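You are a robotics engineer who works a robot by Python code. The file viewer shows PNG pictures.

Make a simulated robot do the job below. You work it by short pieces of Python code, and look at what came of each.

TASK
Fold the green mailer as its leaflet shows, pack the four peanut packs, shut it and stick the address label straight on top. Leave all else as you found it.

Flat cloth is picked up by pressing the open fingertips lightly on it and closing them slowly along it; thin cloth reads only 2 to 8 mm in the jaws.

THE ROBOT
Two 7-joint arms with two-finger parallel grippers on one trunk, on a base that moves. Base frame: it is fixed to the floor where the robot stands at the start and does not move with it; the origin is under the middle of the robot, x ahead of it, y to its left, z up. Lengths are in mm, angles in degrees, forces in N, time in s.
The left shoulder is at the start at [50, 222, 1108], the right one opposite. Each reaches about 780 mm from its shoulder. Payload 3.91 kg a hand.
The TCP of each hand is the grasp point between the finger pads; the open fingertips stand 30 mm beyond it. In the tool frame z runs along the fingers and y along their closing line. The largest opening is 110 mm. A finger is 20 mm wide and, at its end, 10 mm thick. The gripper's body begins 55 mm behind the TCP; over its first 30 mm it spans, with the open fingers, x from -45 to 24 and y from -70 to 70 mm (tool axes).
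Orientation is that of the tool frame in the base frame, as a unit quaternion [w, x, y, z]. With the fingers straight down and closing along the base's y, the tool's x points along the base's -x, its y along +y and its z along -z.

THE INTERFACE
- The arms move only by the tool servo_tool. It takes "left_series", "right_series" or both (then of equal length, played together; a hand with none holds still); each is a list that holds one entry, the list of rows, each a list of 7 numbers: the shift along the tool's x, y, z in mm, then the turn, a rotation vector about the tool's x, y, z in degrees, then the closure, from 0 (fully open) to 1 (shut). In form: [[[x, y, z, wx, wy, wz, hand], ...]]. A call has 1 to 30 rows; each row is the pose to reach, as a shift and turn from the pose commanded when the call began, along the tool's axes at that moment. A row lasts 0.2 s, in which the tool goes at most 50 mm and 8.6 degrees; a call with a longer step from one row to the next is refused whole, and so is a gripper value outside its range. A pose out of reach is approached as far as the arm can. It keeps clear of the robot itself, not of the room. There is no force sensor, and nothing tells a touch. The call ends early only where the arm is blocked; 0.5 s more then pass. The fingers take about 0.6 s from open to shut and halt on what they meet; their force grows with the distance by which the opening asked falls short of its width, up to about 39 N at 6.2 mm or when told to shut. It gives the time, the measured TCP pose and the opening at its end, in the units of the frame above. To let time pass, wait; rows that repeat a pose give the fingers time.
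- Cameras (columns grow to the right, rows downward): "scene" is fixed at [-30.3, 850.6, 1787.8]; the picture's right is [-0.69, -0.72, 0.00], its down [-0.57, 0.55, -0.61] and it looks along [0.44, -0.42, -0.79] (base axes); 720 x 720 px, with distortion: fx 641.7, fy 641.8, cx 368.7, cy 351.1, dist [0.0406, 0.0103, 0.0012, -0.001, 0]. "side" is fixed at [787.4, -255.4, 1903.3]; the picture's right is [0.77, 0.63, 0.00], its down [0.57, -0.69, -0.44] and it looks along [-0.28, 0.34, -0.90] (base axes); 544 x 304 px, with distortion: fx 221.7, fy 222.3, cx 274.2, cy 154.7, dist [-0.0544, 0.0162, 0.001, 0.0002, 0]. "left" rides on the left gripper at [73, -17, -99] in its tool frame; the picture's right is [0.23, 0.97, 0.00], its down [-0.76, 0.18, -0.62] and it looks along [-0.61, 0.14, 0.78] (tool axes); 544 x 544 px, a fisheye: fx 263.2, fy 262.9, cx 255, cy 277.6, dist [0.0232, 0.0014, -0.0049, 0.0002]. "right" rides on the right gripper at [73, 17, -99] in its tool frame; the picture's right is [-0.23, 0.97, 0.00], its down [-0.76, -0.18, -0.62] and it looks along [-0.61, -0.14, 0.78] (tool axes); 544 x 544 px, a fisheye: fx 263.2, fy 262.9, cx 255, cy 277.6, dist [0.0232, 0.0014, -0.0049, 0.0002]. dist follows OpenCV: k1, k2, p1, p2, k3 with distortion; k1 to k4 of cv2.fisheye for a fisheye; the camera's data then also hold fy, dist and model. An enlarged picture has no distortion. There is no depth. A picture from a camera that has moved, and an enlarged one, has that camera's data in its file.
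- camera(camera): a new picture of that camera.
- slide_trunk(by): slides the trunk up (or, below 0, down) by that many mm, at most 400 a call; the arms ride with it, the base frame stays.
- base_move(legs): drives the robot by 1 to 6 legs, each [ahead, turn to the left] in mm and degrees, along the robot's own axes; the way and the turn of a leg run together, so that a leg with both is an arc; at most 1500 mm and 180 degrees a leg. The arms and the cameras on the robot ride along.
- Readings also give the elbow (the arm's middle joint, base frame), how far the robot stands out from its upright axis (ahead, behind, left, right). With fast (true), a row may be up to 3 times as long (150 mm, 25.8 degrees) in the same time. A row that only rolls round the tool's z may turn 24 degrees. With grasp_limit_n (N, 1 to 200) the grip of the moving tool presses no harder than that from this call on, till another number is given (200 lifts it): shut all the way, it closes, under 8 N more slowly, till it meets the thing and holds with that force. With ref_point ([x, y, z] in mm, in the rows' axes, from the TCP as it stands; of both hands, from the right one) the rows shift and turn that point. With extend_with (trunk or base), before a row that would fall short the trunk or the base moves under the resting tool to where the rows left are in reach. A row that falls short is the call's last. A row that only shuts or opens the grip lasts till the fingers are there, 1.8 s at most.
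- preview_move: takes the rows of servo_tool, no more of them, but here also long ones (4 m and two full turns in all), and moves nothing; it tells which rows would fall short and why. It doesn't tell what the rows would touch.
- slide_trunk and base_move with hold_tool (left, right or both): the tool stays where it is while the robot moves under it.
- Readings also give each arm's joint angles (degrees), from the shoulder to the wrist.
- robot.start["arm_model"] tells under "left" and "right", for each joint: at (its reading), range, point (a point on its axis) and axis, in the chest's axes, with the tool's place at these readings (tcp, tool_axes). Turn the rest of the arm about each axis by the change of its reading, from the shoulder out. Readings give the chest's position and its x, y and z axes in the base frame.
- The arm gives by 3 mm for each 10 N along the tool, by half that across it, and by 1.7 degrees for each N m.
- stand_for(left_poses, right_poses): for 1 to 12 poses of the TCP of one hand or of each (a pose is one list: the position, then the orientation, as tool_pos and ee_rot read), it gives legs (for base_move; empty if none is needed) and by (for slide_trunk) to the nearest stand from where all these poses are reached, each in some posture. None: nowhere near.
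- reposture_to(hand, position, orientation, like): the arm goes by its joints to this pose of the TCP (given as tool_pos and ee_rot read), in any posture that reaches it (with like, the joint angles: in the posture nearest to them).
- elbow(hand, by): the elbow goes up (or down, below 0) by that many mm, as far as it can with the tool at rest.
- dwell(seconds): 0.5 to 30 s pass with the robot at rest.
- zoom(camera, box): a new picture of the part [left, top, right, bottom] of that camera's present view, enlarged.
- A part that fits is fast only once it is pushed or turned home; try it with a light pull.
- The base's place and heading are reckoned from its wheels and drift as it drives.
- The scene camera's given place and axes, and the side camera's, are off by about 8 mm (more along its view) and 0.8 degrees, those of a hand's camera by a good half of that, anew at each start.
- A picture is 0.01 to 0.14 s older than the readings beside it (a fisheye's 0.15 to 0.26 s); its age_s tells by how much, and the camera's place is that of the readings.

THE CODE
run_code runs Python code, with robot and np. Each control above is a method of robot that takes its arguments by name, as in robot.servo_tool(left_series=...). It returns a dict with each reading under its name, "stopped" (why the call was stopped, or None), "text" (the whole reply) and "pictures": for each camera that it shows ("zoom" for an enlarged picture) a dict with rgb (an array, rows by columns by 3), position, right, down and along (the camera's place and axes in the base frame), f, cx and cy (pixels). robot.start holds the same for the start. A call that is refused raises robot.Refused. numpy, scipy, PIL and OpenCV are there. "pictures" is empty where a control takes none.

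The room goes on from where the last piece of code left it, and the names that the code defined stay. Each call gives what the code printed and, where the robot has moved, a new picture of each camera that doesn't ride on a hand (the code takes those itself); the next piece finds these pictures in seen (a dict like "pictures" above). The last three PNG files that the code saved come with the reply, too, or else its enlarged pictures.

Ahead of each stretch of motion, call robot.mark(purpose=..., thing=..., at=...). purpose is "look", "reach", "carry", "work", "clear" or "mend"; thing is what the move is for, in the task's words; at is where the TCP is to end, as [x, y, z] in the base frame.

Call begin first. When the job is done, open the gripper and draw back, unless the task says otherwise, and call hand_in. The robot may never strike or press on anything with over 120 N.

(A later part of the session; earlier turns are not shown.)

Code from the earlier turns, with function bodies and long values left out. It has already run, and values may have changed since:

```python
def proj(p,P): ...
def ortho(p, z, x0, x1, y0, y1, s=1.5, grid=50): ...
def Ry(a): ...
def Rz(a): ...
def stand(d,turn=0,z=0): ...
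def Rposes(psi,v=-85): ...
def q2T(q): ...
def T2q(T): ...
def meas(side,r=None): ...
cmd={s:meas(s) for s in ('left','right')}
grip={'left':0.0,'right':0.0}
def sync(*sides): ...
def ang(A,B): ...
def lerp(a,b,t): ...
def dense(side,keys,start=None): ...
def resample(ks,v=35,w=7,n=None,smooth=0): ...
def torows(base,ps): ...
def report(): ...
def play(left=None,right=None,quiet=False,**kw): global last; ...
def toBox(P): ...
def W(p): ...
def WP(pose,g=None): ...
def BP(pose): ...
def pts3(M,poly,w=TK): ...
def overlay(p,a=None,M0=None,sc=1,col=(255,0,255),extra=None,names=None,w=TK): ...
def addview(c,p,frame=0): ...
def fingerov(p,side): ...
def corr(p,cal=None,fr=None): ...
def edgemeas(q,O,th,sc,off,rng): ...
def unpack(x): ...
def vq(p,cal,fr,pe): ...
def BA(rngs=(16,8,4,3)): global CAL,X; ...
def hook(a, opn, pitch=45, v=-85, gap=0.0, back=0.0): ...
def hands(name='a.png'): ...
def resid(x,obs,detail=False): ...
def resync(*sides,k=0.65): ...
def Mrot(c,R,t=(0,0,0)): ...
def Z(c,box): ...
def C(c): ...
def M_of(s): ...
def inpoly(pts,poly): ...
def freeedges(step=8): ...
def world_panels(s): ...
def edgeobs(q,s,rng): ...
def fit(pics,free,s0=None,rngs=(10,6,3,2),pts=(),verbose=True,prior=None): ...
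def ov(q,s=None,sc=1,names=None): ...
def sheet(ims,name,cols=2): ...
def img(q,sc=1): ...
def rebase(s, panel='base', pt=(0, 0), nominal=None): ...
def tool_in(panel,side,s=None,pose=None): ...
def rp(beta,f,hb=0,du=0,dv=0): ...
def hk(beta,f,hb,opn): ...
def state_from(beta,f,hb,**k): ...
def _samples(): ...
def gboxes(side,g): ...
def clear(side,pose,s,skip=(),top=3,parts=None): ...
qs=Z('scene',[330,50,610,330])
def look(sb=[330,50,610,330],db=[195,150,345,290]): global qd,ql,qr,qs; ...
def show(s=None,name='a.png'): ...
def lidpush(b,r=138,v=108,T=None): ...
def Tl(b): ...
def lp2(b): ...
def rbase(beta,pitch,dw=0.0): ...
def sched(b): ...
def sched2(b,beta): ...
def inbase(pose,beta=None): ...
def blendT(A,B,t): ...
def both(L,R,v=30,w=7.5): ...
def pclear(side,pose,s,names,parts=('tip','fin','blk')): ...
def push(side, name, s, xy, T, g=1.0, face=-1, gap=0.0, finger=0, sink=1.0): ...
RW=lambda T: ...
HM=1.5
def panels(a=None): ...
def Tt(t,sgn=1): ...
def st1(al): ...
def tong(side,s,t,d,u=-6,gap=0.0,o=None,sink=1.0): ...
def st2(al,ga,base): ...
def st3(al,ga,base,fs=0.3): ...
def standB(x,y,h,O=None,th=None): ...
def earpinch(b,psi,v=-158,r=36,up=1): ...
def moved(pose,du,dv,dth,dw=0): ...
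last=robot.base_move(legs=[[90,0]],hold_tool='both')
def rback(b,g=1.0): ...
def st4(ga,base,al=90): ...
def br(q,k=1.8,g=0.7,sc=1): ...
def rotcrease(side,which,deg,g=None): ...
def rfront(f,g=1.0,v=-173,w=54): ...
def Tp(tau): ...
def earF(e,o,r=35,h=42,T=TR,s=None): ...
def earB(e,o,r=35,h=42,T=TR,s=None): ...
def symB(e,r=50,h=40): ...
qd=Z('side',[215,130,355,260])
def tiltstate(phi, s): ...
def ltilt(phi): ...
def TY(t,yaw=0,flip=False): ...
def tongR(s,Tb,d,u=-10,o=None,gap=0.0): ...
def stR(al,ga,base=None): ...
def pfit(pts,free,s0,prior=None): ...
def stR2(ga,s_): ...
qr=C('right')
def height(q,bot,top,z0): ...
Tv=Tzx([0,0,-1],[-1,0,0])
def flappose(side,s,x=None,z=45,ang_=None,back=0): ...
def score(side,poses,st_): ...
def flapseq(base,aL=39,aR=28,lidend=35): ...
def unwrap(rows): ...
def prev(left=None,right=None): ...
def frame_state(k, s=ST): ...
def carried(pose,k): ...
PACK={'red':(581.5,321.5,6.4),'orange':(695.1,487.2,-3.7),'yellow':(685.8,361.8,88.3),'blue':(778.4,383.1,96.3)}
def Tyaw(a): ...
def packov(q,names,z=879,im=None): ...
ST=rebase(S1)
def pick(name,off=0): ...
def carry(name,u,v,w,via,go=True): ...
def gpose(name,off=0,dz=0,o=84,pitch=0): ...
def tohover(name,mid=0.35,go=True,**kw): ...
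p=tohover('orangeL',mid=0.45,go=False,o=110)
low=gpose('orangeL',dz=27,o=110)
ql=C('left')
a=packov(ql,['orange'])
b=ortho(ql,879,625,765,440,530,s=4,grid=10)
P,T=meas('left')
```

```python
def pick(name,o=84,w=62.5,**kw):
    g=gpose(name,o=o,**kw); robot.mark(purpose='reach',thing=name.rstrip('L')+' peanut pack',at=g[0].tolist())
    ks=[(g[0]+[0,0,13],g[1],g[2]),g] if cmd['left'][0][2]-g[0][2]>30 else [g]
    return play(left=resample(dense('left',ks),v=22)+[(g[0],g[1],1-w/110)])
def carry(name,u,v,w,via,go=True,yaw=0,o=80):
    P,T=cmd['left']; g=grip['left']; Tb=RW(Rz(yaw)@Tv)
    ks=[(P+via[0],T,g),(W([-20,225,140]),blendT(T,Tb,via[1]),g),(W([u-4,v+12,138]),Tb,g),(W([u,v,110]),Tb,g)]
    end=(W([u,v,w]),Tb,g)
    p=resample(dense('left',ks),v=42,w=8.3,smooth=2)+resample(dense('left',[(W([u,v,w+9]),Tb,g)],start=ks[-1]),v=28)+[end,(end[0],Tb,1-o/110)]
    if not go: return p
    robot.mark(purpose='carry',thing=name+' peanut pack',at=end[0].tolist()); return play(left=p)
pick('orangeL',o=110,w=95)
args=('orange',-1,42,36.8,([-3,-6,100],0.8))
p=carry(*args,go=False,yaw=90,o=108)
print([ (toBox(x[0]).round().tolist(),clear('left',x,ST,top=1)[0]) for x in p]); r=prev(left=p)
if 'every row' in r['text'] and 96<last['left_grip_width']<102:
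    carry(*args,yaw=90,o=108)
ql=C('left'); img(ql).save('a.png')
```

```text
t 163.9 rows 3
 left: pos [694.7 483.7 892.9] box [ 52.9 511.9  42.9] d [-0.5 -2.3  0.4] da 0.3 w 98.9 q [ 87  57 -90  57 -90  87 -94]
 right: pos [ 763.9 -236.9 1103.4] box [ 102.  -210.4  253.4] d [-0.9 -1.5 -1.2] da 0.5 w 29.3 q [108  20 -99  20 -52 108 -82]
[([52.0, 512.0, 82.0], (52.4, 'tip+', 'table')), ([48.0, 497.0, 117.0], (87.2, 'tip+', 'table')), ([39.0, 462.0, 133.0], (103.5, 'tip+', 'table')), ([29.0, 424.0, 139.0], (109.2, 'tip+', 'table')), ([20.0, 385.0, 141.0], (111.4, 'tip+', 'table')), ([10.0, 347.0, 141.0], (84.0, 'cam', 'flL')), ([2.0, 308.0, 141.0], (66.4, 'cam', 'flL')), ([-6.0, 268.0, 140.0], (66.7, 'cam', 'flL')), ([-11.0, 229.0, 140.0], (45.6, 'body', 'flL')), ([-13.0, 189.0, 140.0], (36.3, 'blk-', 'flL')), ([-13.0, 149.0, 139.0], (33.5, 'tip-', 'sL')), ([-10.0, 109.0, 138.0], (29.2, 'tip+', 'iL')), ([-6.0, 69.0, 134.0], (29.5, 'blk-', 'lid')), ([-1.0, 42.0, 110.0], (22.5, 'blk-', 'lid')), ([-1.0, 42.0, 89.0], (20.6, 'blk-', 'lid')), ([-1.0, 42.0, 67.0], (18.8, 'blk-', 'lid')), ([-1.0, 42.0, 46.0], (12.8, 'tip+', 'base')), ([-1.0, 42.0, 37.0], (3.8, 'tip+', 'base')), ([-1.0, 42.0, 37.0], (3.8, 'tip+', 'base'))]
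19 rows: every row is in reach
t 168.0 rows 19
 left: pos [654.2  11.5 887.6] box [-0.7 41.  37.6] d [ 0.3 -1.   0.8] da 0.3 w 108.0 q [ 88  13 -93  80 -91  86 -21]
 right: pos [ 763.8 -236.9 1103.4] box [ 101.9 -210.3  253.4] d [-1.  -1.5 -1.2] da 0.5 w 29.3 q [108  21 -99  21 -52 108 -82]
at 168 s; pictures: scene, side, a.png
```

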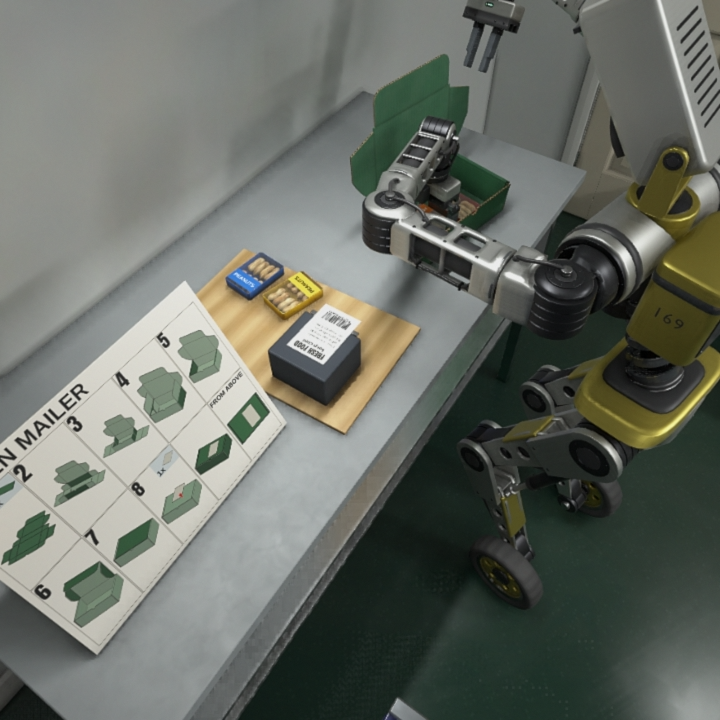

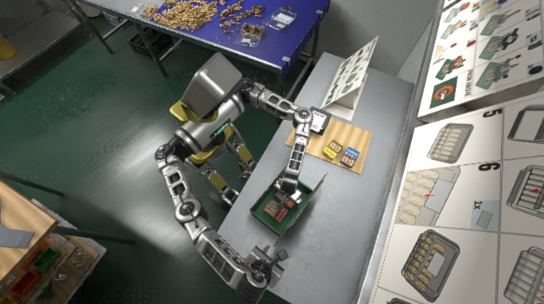

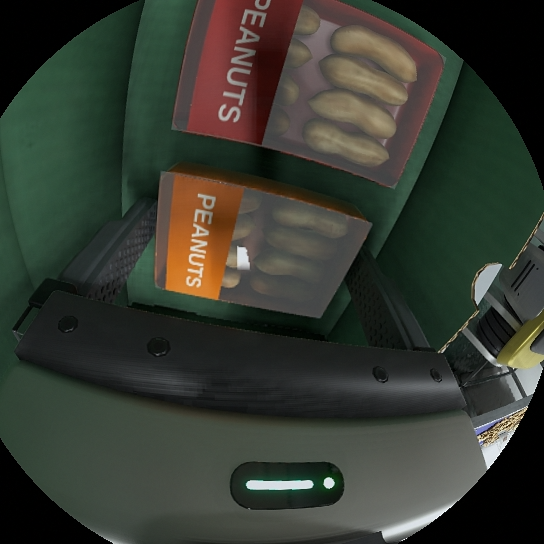

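```python
PACK['yellow']=(685.0,361.0,88.3); PACK['blue']=(777.5,382.5,96.3)
def tohover(name,mid=0.35,go=True,**kw):
    P,T=cmd['left']; g=grip['left']; b=toBox(P); hov=gpose(name,dz=30,**kw)
    ks=[(W([b[0]-2,b[1],132]),T,g),(W([-18,215,140]),blendT(T,hov[1],mid),hov[2]),(hov[0]+[-3,-8,55],hov[1],hov[2]),hov]
    p=resample(dense('left',ks),v=42,w=8.3,smooth=2)
    if not go: return p
    robot.mark(purpose='reach',thing=name+' peanut pack',at=gpose(name,**kw)[0].tolist()); return play(left=p)
p=tohover('yellow',go=False,o=82)
print([ (x[0].round().tolist(),clear('left',x,ST,top=1)[0]) for x in p]); r=prev(left=p+[gpose('yellow')])
if 'every row' in r['text']: tohover('yellow',o=82)
ql=C('left')
a=packov(ql,['yellow','blue']); b=ortho(ql,879,630,830,300,440,s=3,grid=10)
sheet([a,b],'a.png')
```

```text
[([653.0, 12.0, 925.0], (12.3, 'fin+', 'front')), ([651.0, 22.0, 962.0], (19.1, 'tip+', 'front')), ([647.0, 55.0, 980.0], (26.5, 'blk-', 'lid')), ([643.0, 93.0, 986.0], (26.8, 'tip+', 'iL')), ([639.0, 131.0, 987.0], (36.9, 'blk-', 'flL')), ([640.0, 170.0, 988.0], (38.5, 'body', 'flL')), ([643.0, 208.0, 987.0], (47.7, 'body', 'flL')), ([651.0, 246.0, 985.0], (58.4, 'cam', 'flL')), ([661.0, 283.0, 983.0], (56.2, 'cam', 'flL')), ([672.0, 320.0, 977.0], (74.7, 'cam', 'flL')), ([682.0, 352.0, 959.0], (78.9, 'tip+', 'table')), ([685.0, 361.0, 922.0], (42.5, 'tip+', 'table'))]
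13 rows: every row is in reach
t 171.0 rows 12
 left: pos [683.2 361.1 923.8] box [ 38.  389.7  73.8] d [-1.8  0.2  1.3] da 0.2 w 81.7 q [ 90  56 -90  80 -90  90 -68]
 right: pos [ 763.8 -237.1 1103.3] box [ 101.9 -210.5  253.3] d [-1.  -1.7 -1.3] da 0.5 w 29.3 q [108  21 -99  22 -52 108 -82]
at 171 s; pictures: scene, side, a.png
```

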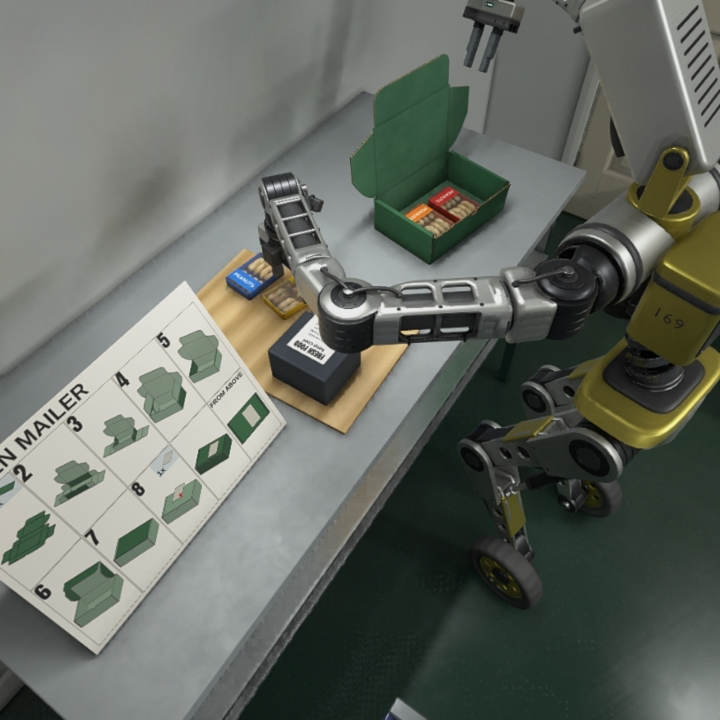

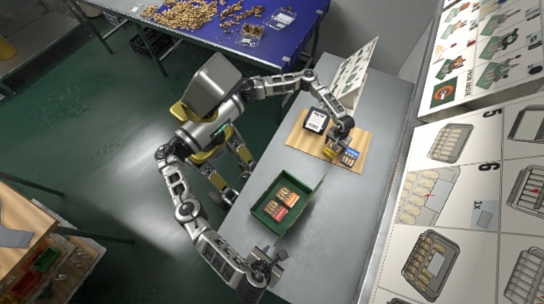

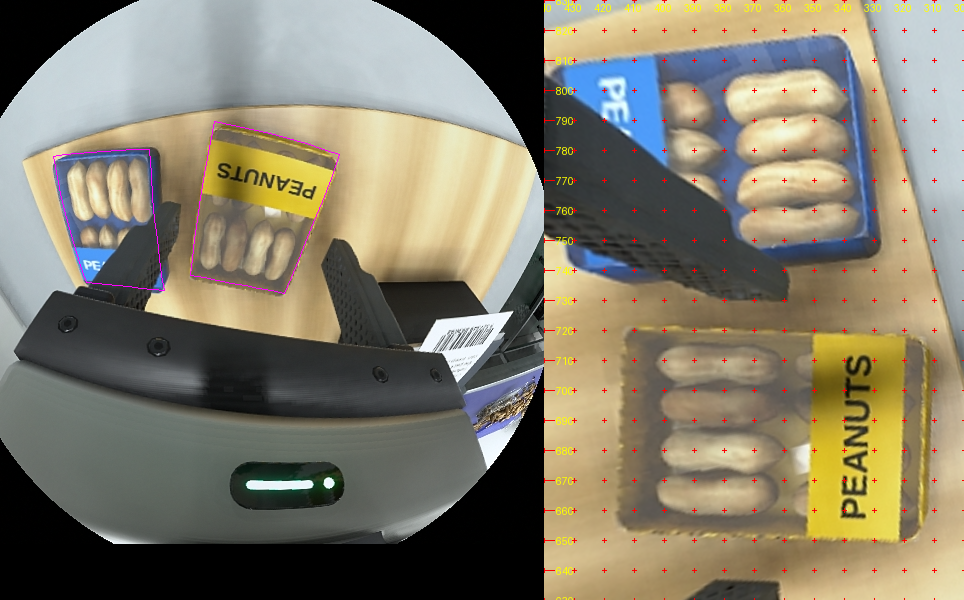

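```python
PACK['yellow']=(686.5,363.0,88.3); PACK['blue']=(779.5,384.5,96.3)
pick('yellow',o=82)
args=('yellow',-1.5,-42,57.0,([-4,-8,95],0.55))
p=carry(*args,go=False)
print([ (toBox(x[0]).round().tolist(),clear('left',x,ST,top=1)[0]) for x in p]); r=prev(left=p)
if 'every row' in r['text'] and 64<last['left_grip_width']<70:
    carry(*args)
ql=C('left'); img(ql).save('a.png')
p=tohover('blue',mid=0.45,go=False)
print([ (x[0].round().tolist(),clear('left',x,ST,top=1)[0]) for x in p]); r=prev(left=p+[gpose('blue')])
```

```text
t 172.8 rows 3
 left: pos [684.2 361.4 893. ] box [ 39.  389.9  43. ] d [-2.3 -1.5  0.5] da 0.2 w 67.0 q [ 87  56 -91  80 -91  86 -68]
 right: pos [ 763.8 -237.  1103.2] box [ 101.9 -210.4  253.2] d [-1.  -1.6 -1.4] da 0.5 w 29.3 q [108  21 -99  21 -52 108 -82]
[([40.0, 388.0, 83.0], (53.1, 'tip+', 'table')), ([34.0, 375.0, 120.0], (90.1, 'tip+', 'table')), ([24.0, 347.0, 134.0], (84.1, 'cam', 'flL')), ([14.0, 320.0, 139.0], (91.0, 'cam', 'flL')), ([4.0, 293.0, 139.0], (74.1, 'body', 'flL')), ([-3.0, 262.0, 139.0], (61.5, 'body', 'flL')), ([-9.0, 228.0, 139.0], (40.4, 'body', 'flL')), ([-13.0, 190.0, 139.0], (32.3, 'body', 'flL')), ([-14.0, 149.0, 139.0], (30.3, 'tip-', 'iL')), ([-13.0, 109.0, 139.0], (31.9, 'tip+', 'sL')), ([-11.0, 68.0, 139.0], (30.5, 'tip+', 'iL')), ([-9.0, 27.0, 137.0], (48.4, 'body', 'lid')), ([-6.0, -13.0, 133.0], (51.6, 'body', 'lid')), ([-2.0, -42.0, 110.0], (32.3, 'tip-', 'iR')), ([-2.0, -42.0, 88.0], (26.3, 'fin-', 'iR')), ([-2.0, -42.0, 66.0], (26.2, 'fin-', 'iR')), ([-2.0, -42.0, 57.0], (24.0, 'tip+', 'base')), ([-2.0, -42.0, 57.0], (17.4, 'fin-', 'iR'))]
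18 rows: every row is in reach
t 176.7 rows 18
 left: pos [656.2 -70.7 906.1] box [ -1.  -41.2  56.1] d [ 0.5  0.8 -0.9] da 0.2 w 79.8 q [  89   -3  -91   64  -90   89 -111]
 right: pos [ 763.9 -237.  1103.2] box [ 102.  -210.5  253.2] d [-0.9 -1.6 -1.4] da 0.5 w 29.3 q [108  20 -99  19 -52 109 -83]
[([655.0, -72.0, 947.0], (20.6, 'fin-', 'iR')), ([652.0, -44.0, 972.0], (47.7, 'body', 'lid')), ([648.0, -5.0, 981.0], (44.3, 'body', 'lid')), ([645.0, 35.0, 985.0], (26.4, 'tip+', 'iL')), ([641.0, 74.0, 987.0], (30.9, 'tip+', 'sL')), ([642.0, 114.0, 987.0], (28.5, 'tip-', 'iL')), ([647.0, 154.0, 988.0], (21.6, 'body', 'flL')), ([657.0, 191.0, 987.0], (25.4, 'body', 'flL')), ([671.0, 226.0, 986.0], (35.9, 'body', 'flL')), ([687.0, 258.0, 985.0], (55.8, 'body', 'flL')), ([709.0, 287.0, 983.0], (42.4, 'cam', 'flL')), ([731.0, 317.0, 980.0], (57.8, 'cam', 'flL')), ([753.0, 346.0, 975.0], (91.5, 'cam', 'flL')), ([774.0, 375.0, 959.0], (79.0, 'tip+', 'table')), ([780.0, 384.0, 922.0], (42.5, 'tip+', 'table'))]
16 rows: every row is in reach
at 177 s; pictures: scene, side, a.png
```

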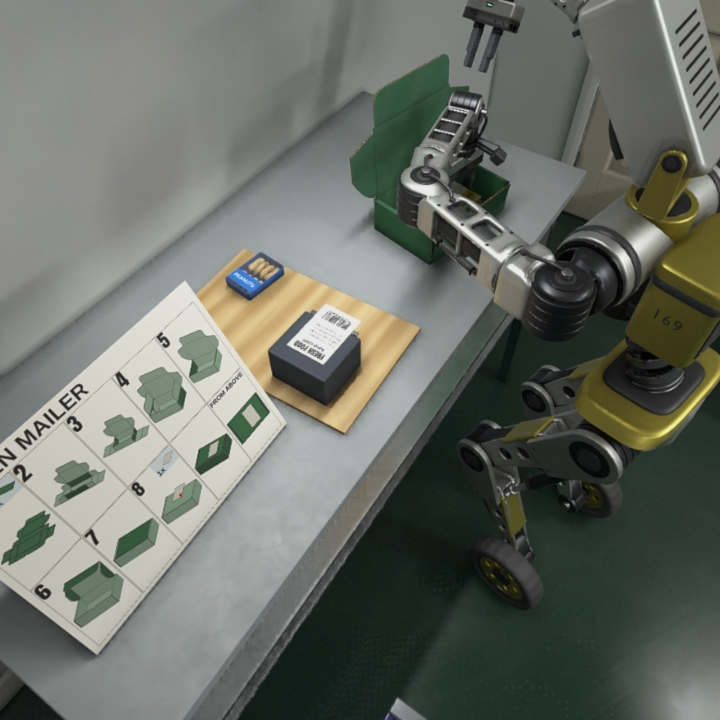

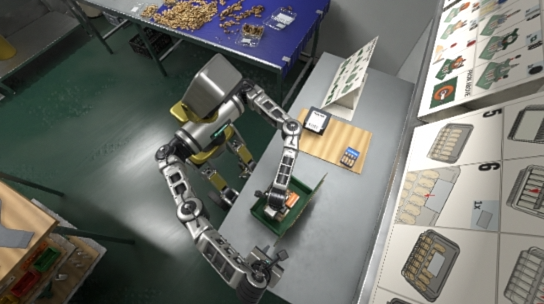

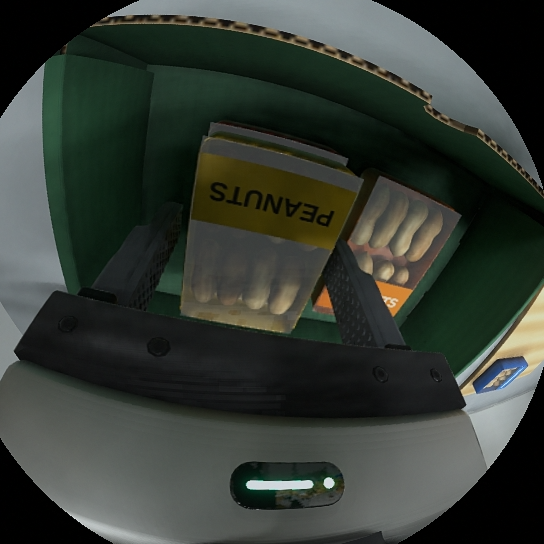

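```python
P,T=cmd['left']; g=grip['left']; b=toBox(P); hov=gpose('blue',dz=30)
ks=[(W([b[0]-2,b[1],135]),T,g),(W([-22,245,140]),blendT(T,hov[1],0.5),hov[2]),(hov[0]+[-6,-6,55],hov[1],hov[2]),hov]
p=resample(dense('left',ks),v=42,w=8.3,smooth=2)
print(min(clear('left',x,ST,top=1)[0] for x in p[1:]))
robot.mark(purpose='reach',thing='blue peanut pack',at=gpose('blue')[0].tolist()); play(left=p)
ql=C('left')
a=packov(ql,['blue']); b=ortho(ql,879,720,840,320,450,s=4,grid=10)
sheet([a,b],'a.png')
```

```text
(27.8, 'tip+', 'iL')
t 180.2 rows 15
 left: pos [778.3 383.3 923.3] box [133.7 409.2  73.3] d [-1.2 -1.2  0.8] da 0.3 w 83.9 q [ 90  33 -88  34 -92  91 -83]
 right: pos [ 763.7 -237.1 1103.5] box [ 101.8 -210.5  253.5] d [-1.1 -1.7 -1.1] da 0.5 w 29.3 q [108  21 -99  21 -52 108 -82]
at 180 s; pictures: scene, side, a.png
```

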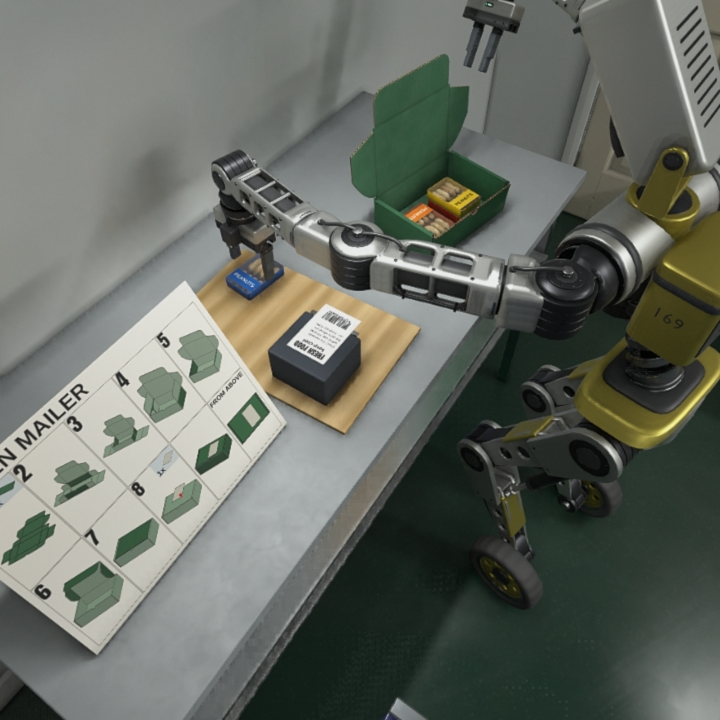

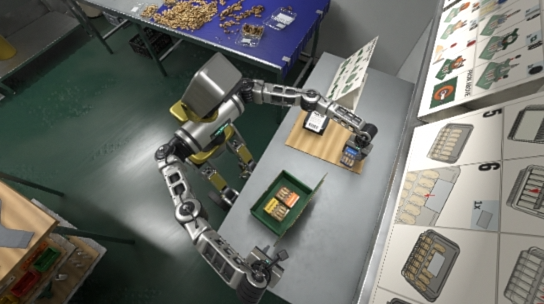

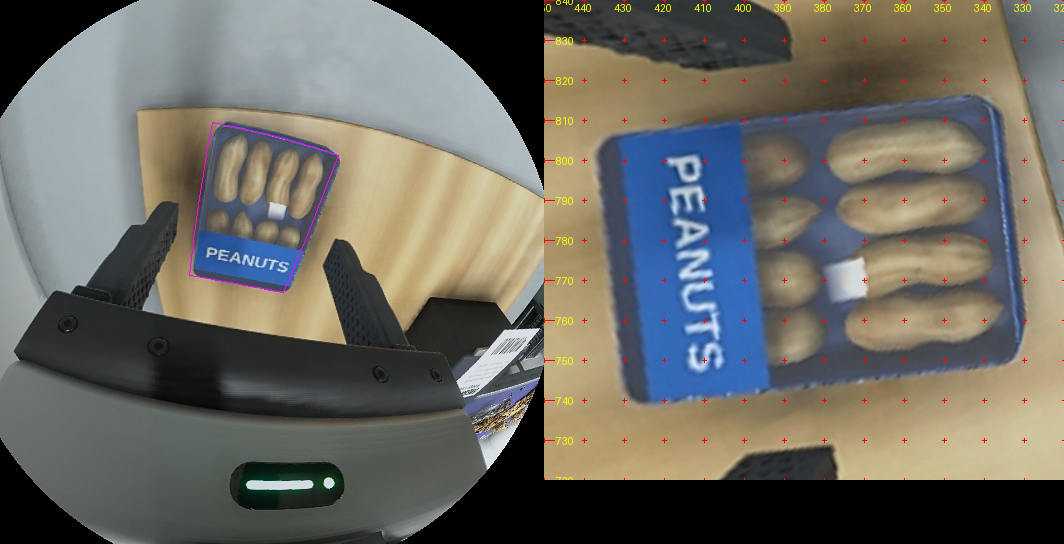

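```python
pick('blue')
P,T=cmd['left']; g=grip['left']; Tb=RW(Tv); u,v,w=-1,42,57.3
ks=[(P+[-6,-6,95],T,g),(W([-22,250,140]),blendT(T,Tb,0.6),g),(W([u-4,v+12,140]),Tb,g),(W([u,v,110]),Tb,g)]
end=(W([u,v,w]),Tb,g)
p=resample(dense('left',ks),v=42,w=8.3,smooth=2)+resample(dense('left',[(W([u,v,w+9]),Tb,g)],start=ks[-1]),v=28)+[end,(end[0],Tb,1-80/110)]
print([ (toBox(x[0]).round().tolist(),clear('left',x,ST,top=1)[0]) for x in p]); r=prev(left=p)
if 'every row' in r['text'] and 64<last['left_grip_width']<70:
    robot.mark(purpose='carry',thing='blue peanut pack',at=end[0].tolist()); play(left=p)
look([330,40,620,330],[245,150,365,270])
S1=fit([qs,qd],['tx','ty','rz'],ST,rngs=(3,2))
sheet([ov(ql,S1),ov(qr,S1)],'a.png')
```

```text
t 181.9 rows 3
 left: pos [779.4 384.2 893.8] box [134.8 410.1  43.8] d [-0.1 -0.3  1.3] da 0.3 w 67.0 q [ 87  33 -88  33 -91  87 -83]
 right: pos [ 763.8 -237.1 1103.2] box [ 101.9 -210.5  253.2] d [-1.  -1.7 -1.4] da 0.5 w 29.3 q [108  21 -99  21 -52 108 -82]
[([132.0, 408.0, 83.0], (53.2, 'tip+', 'table')), ([121.0, 396.0, 119.0], (89.5, 'tip+', 'table')), ([98.0, 373.0, 133.0], (91.6, 'cam', 'flL')), ([77.0, 351.0, 137.0], (65.8, 'cam', 'flL')), ([55.0, 329.0, 139.0], (62.4, 'cam', 'flL')), ([34.0, 307.0, 139.0], (74.5, 'body', 'flL')), ([17.0, 282.0, 139.0], (58.3, 'body', 'flL')), ([3.0, 254.0, 140.0], (50.8, 'body', 'flL')), ([-9.0, 224.0, 140.0], (32.4, 'body', 'flL')), ([-14.0, 189.0, 140.0], (38.1, 'body', 'flL')), ([-13.0, 151.0, 140.0], (31.0, 'tip-', 'iL')), ([-10.0, 110.0, 139.0], (33.6, 'tip+', 'sL')), ([-6.0, 69.0, 135.0], (26.8, 'tip+', 'iL')), ([-1.0, 42.0, 110.0], (32.3, 'tip+', 'iL')), ([-1.0, 42.0, 88.0], (26.3, 'fin+', 'iL')), ([-1.0, 42.0, 66.0], (26.2, 'fin+', 'iL')), ([-1.0, 42.0, 57.0], (24.3, 'tip+', 'base')), ([-1.0,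 42.0, 57.0], (17.4, 'fin+', 'iL'))]
18 rows: every row is in reach
t 185.8 rows 18
 left: pos [653.6  10.5 909. ] box [-1.4 40.  59. ] d [-0.4 -2.   1.7] da 0.3 w 79.8 q [  89   12  -91   80  -91   88 -111]
 right: pos [ 763.8 -237.  1103.3] box [ 101.9 -210.4  253.3] d [-1.  -1.6 -1.3] da 0.5 w 29.3 q [108  21 -99  22 -52 108 -82]
n [109, 30] tx=0.0(0.1) ty=0.0(0.3) rz=0.0(0.1)
at 186 s; pictures: scene, side, a.png
```

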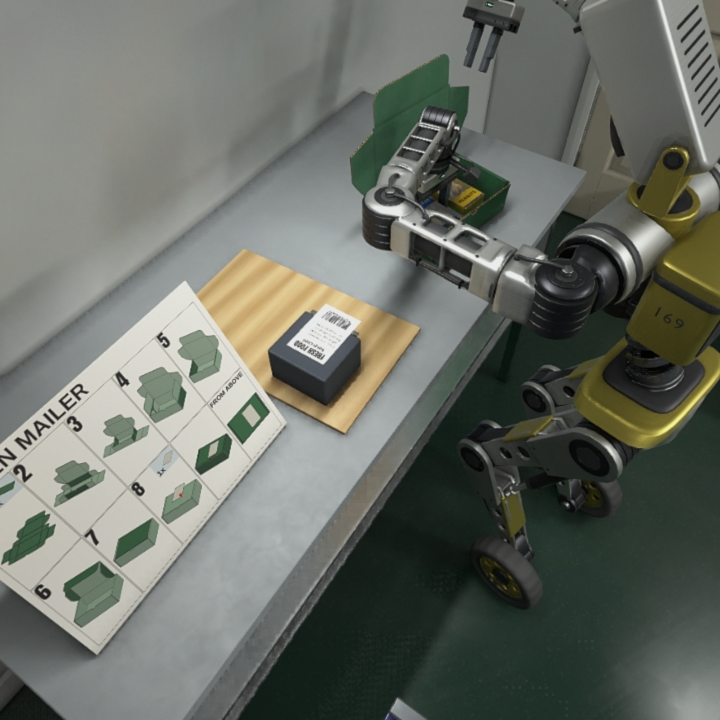

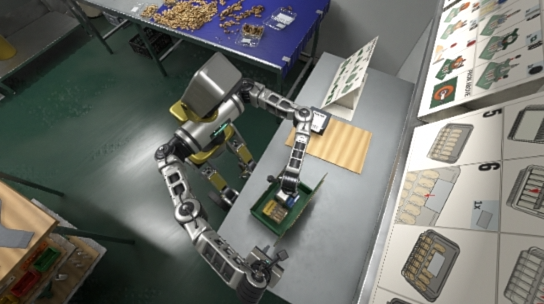

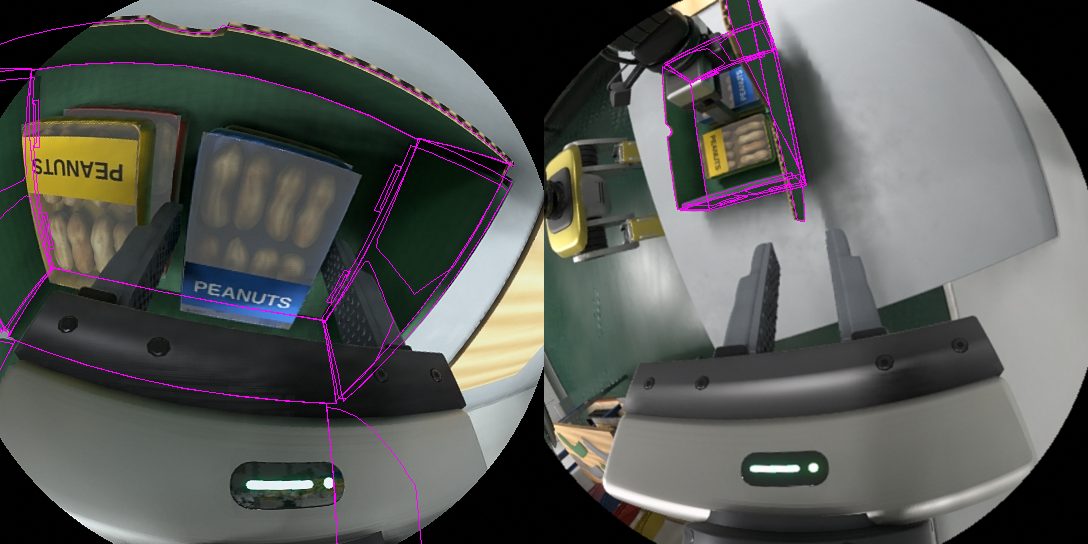

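```python
AL,AR=39,28
ST=dict(ST,b=85,lid=0,f=84.6,flL=0,flR=0,tuck=0)
go_=1-30/110
Lpre=(*flappose('left',ST,ang_=AL,back=75),go_); Lin=(*flappose('left',ST,ang_=AL),go_); Rin=(*flappose('right',ST,ang_=AR),go_)
P,T=cmd['left']; g=grip['left']
ks=[(W([-3,42,150]),T,g),(W([0,190,215]),blendT(T,Lpre[1],0.5),1-45/110),(Lpre[0]+[-12,8,5],Lpre[1],go_),Lpre]
pl=resample(dense('left',ks),v=38,w=8.3,smooth=2)
pl2=resample(dense('left',[Lin],start=Lpre),v=26); pr2=resample(dense('right',[Rin]),n=len(pl2))
print([ (toBox(x[0]).round().tolist(),clear('left',x,ST,top=1)[0]) for x in pl+pl2])
S,Lk,Rk=flapseq(ST,AL,AR)
prev(left=pl+pl2+Lk[1:],right=[(*cmd['right'],go_)]*len(pl)+pr2+Rk[1:])
```

```text
[([-2.0, 42.0, 95.0], (19.6, 'fin+', 'iL')), ([-2.0, 49.0, 131.0], (27.9, 'tip+', 'iL')), ([-2.0, 72.0, 158.0], (40.7, 'body', 'lid')), ([-2.0, 97.0, 174.0], (31.8, 'body', 'tuck')), ([-1.0, 121.0, 185.0], (22.3, 'body', 'tuck')), ([1.0, 144.0, 195.0], (22.3, 'body', 'tuck')), ([5.0, 164.0, 204.0], (37.8, 'body', 'flL')), ([12.0, 180.0, 212.0], (48.4, 'fin-', 'flL')), ([22.0, 194.0, 219.0], (40.2, 'fin-', 'flL')), ([33.0, 206.0, 225.0], (34.6, 'fin-', 'flL')), ([47.0, 213.0, 230.0], (27.6, 'tip-', 'flL')), ([62.0, 219.0, 234.0], (20.6, 'tip-', 'flL')), ([78.0, 226.0, 238.0], (25.1, 'tip-', 'flL')), ([100.0, 224.0, 237.0], (29.6, 'tip+', 'flL')), ([98.0, 208.0, 218.0], (13.8, 'tip+', 'flL')), ([97.0, 192.0, 199.0], (13.5, 'fin+', 'flL')), ([95.0, 177.0, 179.0], (13.5, 'fin+', 'flL'))]
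26 rows: every row is in reach
at 186 s; pictures: scene, side
```

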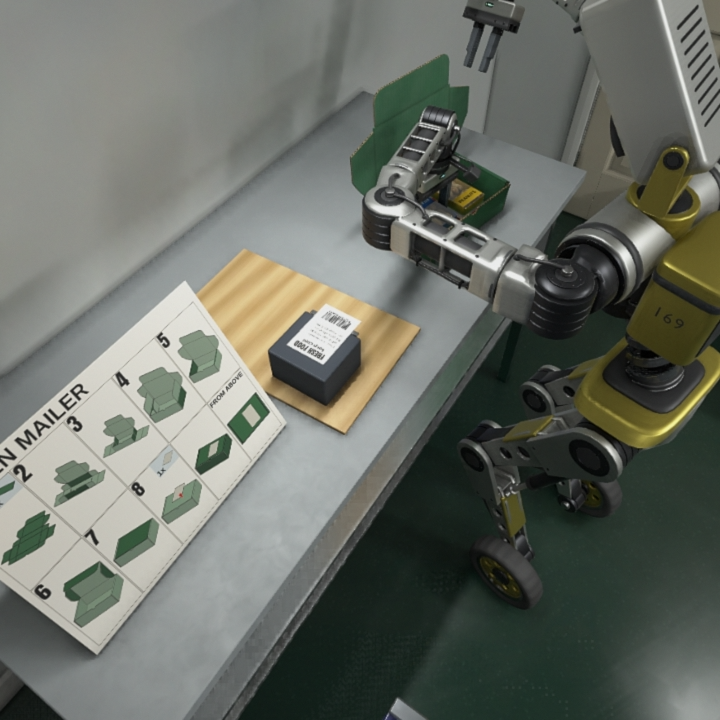

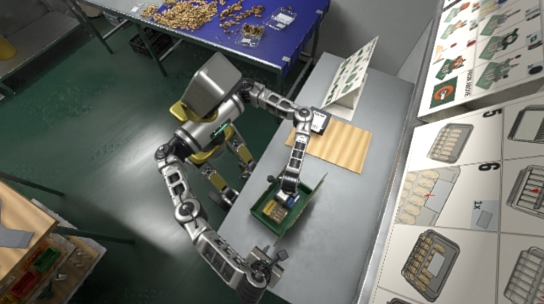

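```python
robot.mark(purpose='reach',thing='side flaps of the green mailer lid',at=Lin[0].tolist())
play(left=pl+pl2,right=[(*cmd['right'],go_)]*len(pl)+pr2)
look([330,40,620,330],[245,150,365,270])
S1=fit([qs,qd],['tx','ty','rz','b','lid','flL','flR'],ST,rngs=(3,2),prior={'flL':2,'flR':2})
SLn=fit([ql],['tx','ty','tz'],S1,rngs=(4,3,2)); SRn=fit([qr],['tx','ty','tz'],S1,rngs=(4,3,2))
print(tool_in('flL','left',S1)[0],tool_in('flL','left',SLn)[0],tool_in('flL','left',ST,pose=cmd['left'])[0])
print(tool_in('flR','right',S1)[0],tool_in('flR','right',SRn)[0],tool_in('flR','right',ST,pose=cmd['right'])[0])
sheet([ov(qs,S1,0.75),ov(qd,S1),ov(ql,SLn),ov(qr,SRn)],'a.png')
```

```text
t 189.7 rows 17
 left: pos [ 746.4  150.3 1030.4] box [ 95.3 177.2 180.4] d [0.3 0.6 1.1] da 0.2 w 30.4 q [ 90  33 -75  58 -61  88 -59]
 right: pos [ 755.  -197.9 1036.8] box [  94.2 -171.1  186.8] d [-1.6  0.7 -1.7] da 0.2 w 29.3 q [103  30 -98  47 -53  93 -71]
n [123, 50] tx=0.3(0.1) ty=0.1(0.2) rz=-0.1(0.1) b=84.5(0.7) lid=0.8(1.0) flL=2.3(0.8) flR=-0.0(1.3)
n [82] tx=-3.2(0.4) ty=0.7(0.3) tz=-3.2(0.5)
n [56] tx=-1.8(0.4) ty=1.4(0.9) tz=-4.0(0.6)
[259.  177.2  -0.8] [262.4 176.4  -4.1] [257.9 176.6   1.5]
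[ 265.3 -171.1    3. ] [ 269.4 -172.4    1.2] [ 267.1 -171.8    1.5]
at 190 s; pictures: scene, side, a.png
```

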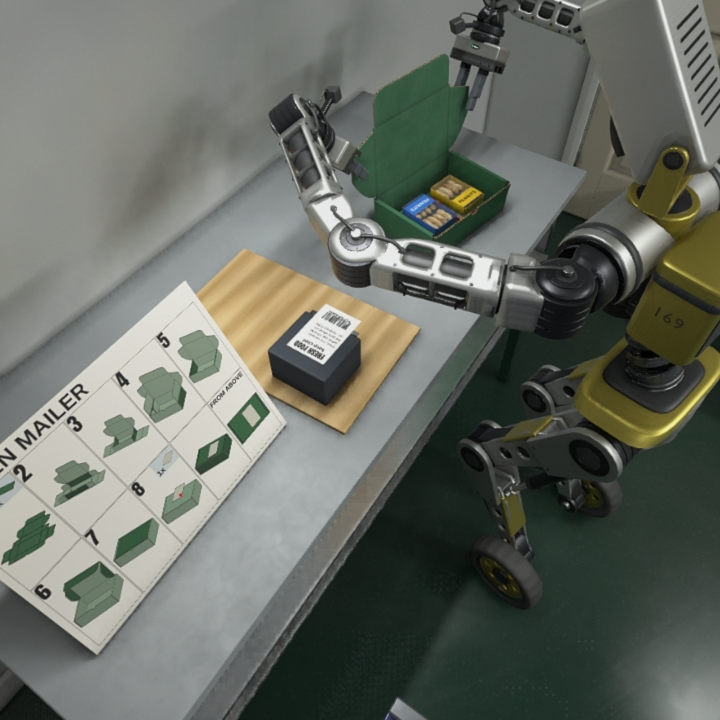

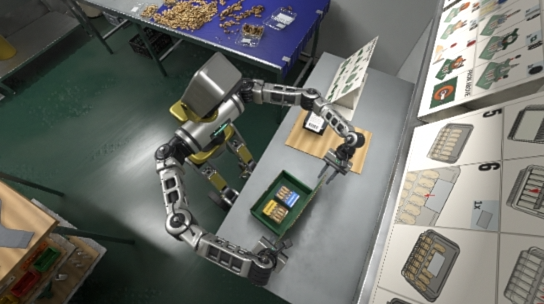

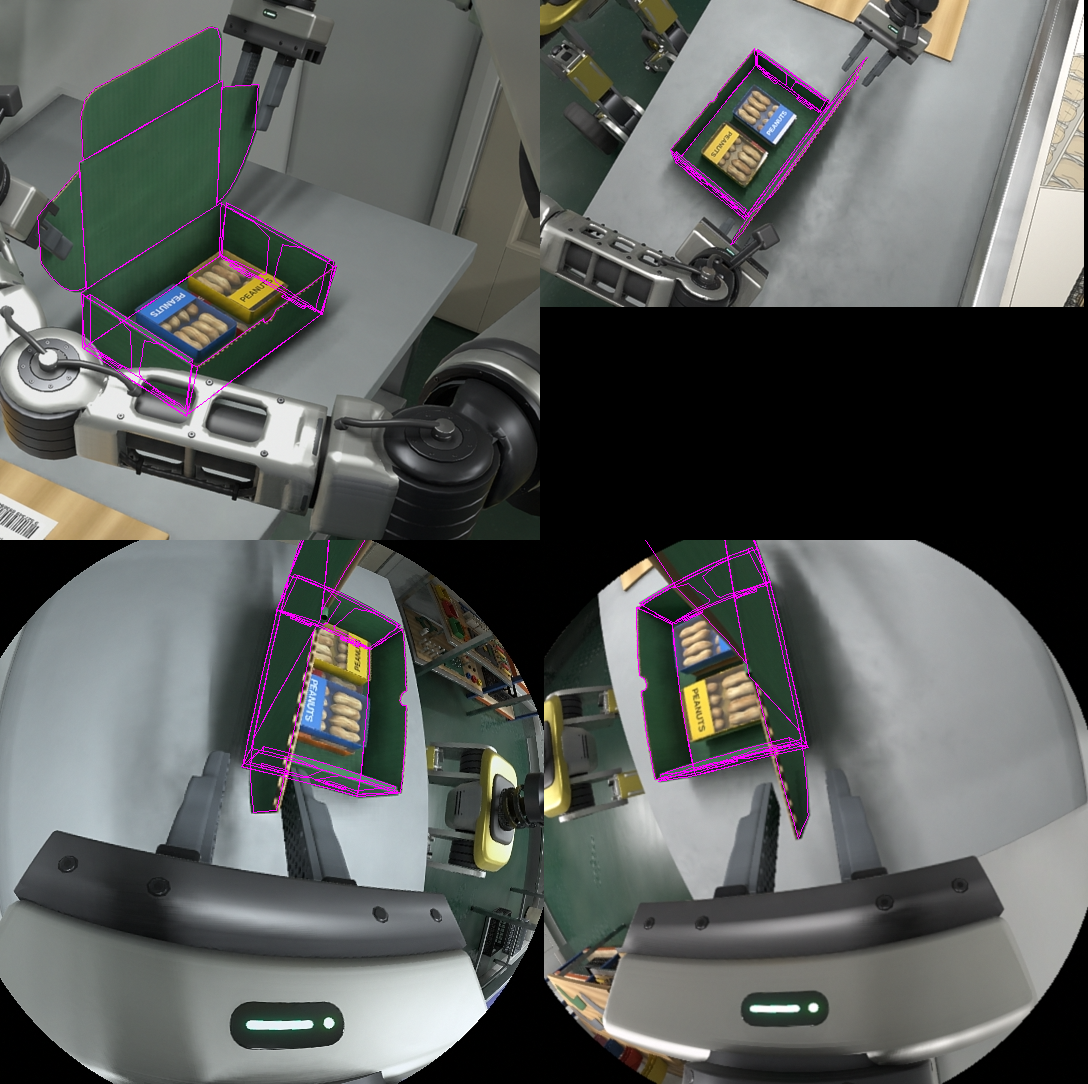

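```python
BL=dict(ST,tx=-3.0,ty=0.7,tz=-2.0,b=84.7,lid=0.5,flL=2.0); BRr=dict(ST,tx=-1.2,ty=0.8,tz=-2.0,b=84.7,lid=0.5,flR=0.0)
GR={}
for side,B,n in (('left',BL,'flL'),('right',BRr,'flR')):
    p_,T_=tool_in(n,side,B,pose=cmd[side]); p_[2]=HM
    _,Tn=tool_in(n,side,ST,pose=cmd[side]); GR[side]=(p_,Tn); print(p_)
def held(side,fl,b,lid,k=0.0,g=1.0,B=None):
    B=B or (BL if side=='left' else BRr); n='flL' if side=='left' else 'flR'
    s=dict(B,b=b,lid=lid,**{n:fl}); 
    for key in ('tx','ty','tz'): s[key]=B[key]*(1-0.5*k)
    M=world_panels(s)[n][0]; return (M[:3,:3]@GR[side][0]+M[:3,3],M[:3,:3]@GR[side][1],g)
seq=[(2,84.7,0.5),(15,85.3,0.5),(30,86.2,0.5),(45,87.1,0.5),(60,88,0.5),(75,89,1),(86,89.5,2.5),(95,90,5)]
Lk=[held('left',f,b,l,f/95) for f,b,l in seq]; Rk=[held('right',f if f>2 else 0,b,l,f/95) for f,b,l in seq]
robot.mark(purpose='work',thing='side flaps of the green mailer lid',at=Lk[-1][0].tolist())
play(left=[(*Lk[0][:2],1-16/110),Lk[0]],right=[(*Rk[0][:2],1-16/110),Rk[0]])
m=both(Lk[1:],Rk[1:],v=20,w=7)
r=prev(**m)
if 'every row' in r['text'] and last['left_grip_width']>1.2 and last['right_grip_width']>1.2: play(**m)
look([330,40,620,330],[245,150,365,270])
S1=fit([qs,qd],['tx','ty','rz','b','lid','flL','flR'],dict(ST,b=90,lid=5,flL=94,flR=94),rngs=(6,4,3,2))
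sheet([ov(qs,S1,0.75),ov(qd,S1),ov(ql,S1),ov(qr,S1)],'a.png')
```

```text
[260.2 175.7   1.5]
[ 269.2 -172.6    1.5]
t 190.3 rows 2
 left: pos [ 741.   149.6 1030.8] box [ 89.9 176.6 180.8] d [-0.1  0.2  1. ] da 0.1 w 2.0 q [ 92  35 -78  62 -60  85 -56]
 right: pos [ 754.  -200.2 1036.9] box [  93.1 -173.4  186.9] d [-1.6 -1.6 -1.7] da 0.3 w 1.9 q [ 104   30 -100   47  -51   92  -71]
14 rows: every row is in reach
t 193.6 rows 14
 left: pos [ 659.2   76.8 1028.1] box [  6.1 106.2 178.1] d [-0.  -1.4  2.7] da 0.6 w 2.0 q [ 106   29  -95  116 -121   88   95]
 right: pos [ 668.  -136.6 1033.3] box [   8.9 -107.4  183.3] d [-0.4 -0.4 -1.4] da 0.2 w 1.9 q [ 130   35 -121  113  -96   64   81]
n [66, 52] tx=-4.0(0.2) ty=0.9(0.6) rz=-0.1(0.1) b=91.0(2.1) lid=1.9(2.7) flL=99.6(2.0) flR=89.6(2.2)
at 194 s; pictures: scene, side, a.png
```

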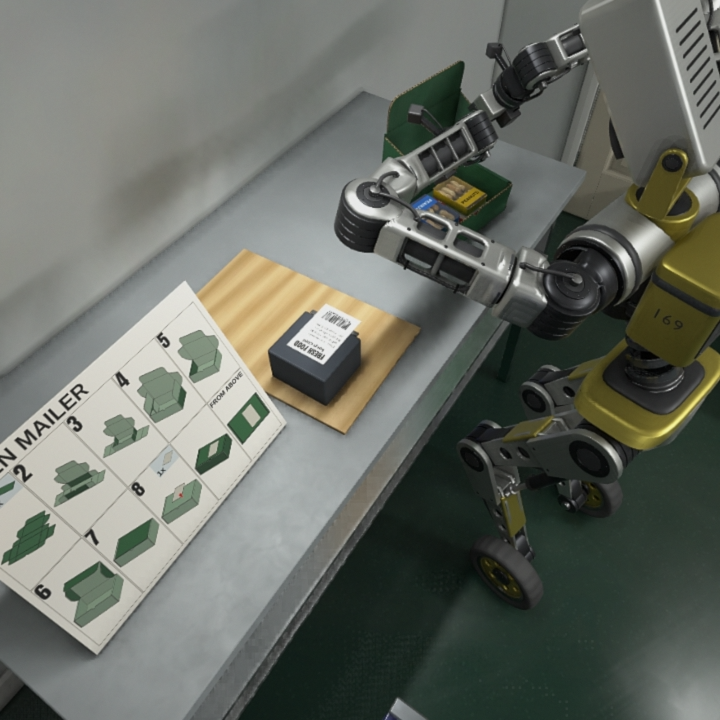

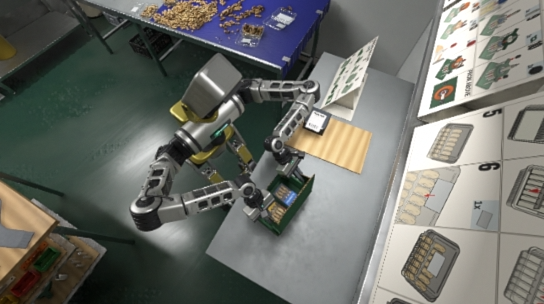

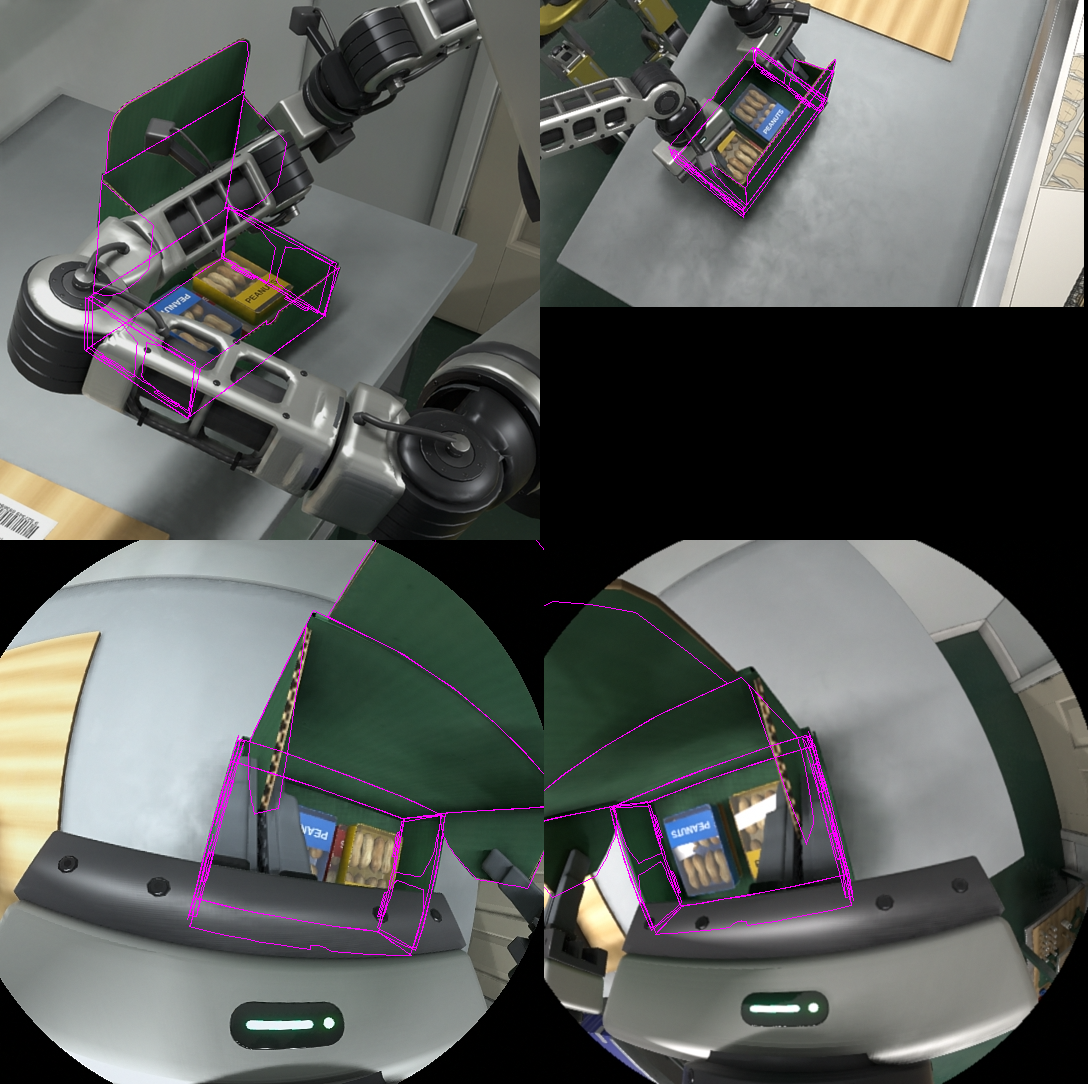

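```python
def lidrows(l0,l1,n): 
    ls=np.linspace(l0,l1,n+1)[1:]; return dict(left=[held('left',95,90,l,1) for l in ls],right=[held('right',95,90,l,1) for l in ls])
m=lidrows(5,25,4)
robot.mark(purpose='work',thing='lid of the green mailer',at=held('left',95,90,35,1)[0].tolist())
play(**m)
look([330,40,620,330],[245,150,365,270])
s=dict(ST,tx=-3.5,ty=0.9,b=90,lid=25,flL=95,flR=95)
def zoomat(cam,pb,h=40):
    q=C(cam); u,v=proj(q,W(pb))[0]; return Z(cam,[int(u-h),int(v-h),int(u+h),int(v+h)])
za=zoomat('left',[55,115,80],45); zb=zoomat('right',[55,-115,80],45); zc=zoomat('left',[55,-115,80],35); zd=zoomat('right',[55,115,80],35)
sheet([br(za),br(zb),br(zc),br(zd)],'a.png'); sheet([ov(ql,s),ov(qr,s)],'b.png')
```

```text
t 194.9 rows 4
 left: pos [627.9  76.2 996.2] box [-25.2 106.4 146.2] d [-1.6 -1.1  1.4] da 0.5 w 2.0 q [ 101   26 -107  131 -150   98  114]
 right: pos [ 635.  -138.1 1002.1] box [ -24.1 -108.   152.1] d [-0.4 -0.9 -2.2] da 0.3 w 1.9 q [ 128   37 -128  134 -134   69  114]
at 195 s; pictures: scene, side, a.png, b.png
```

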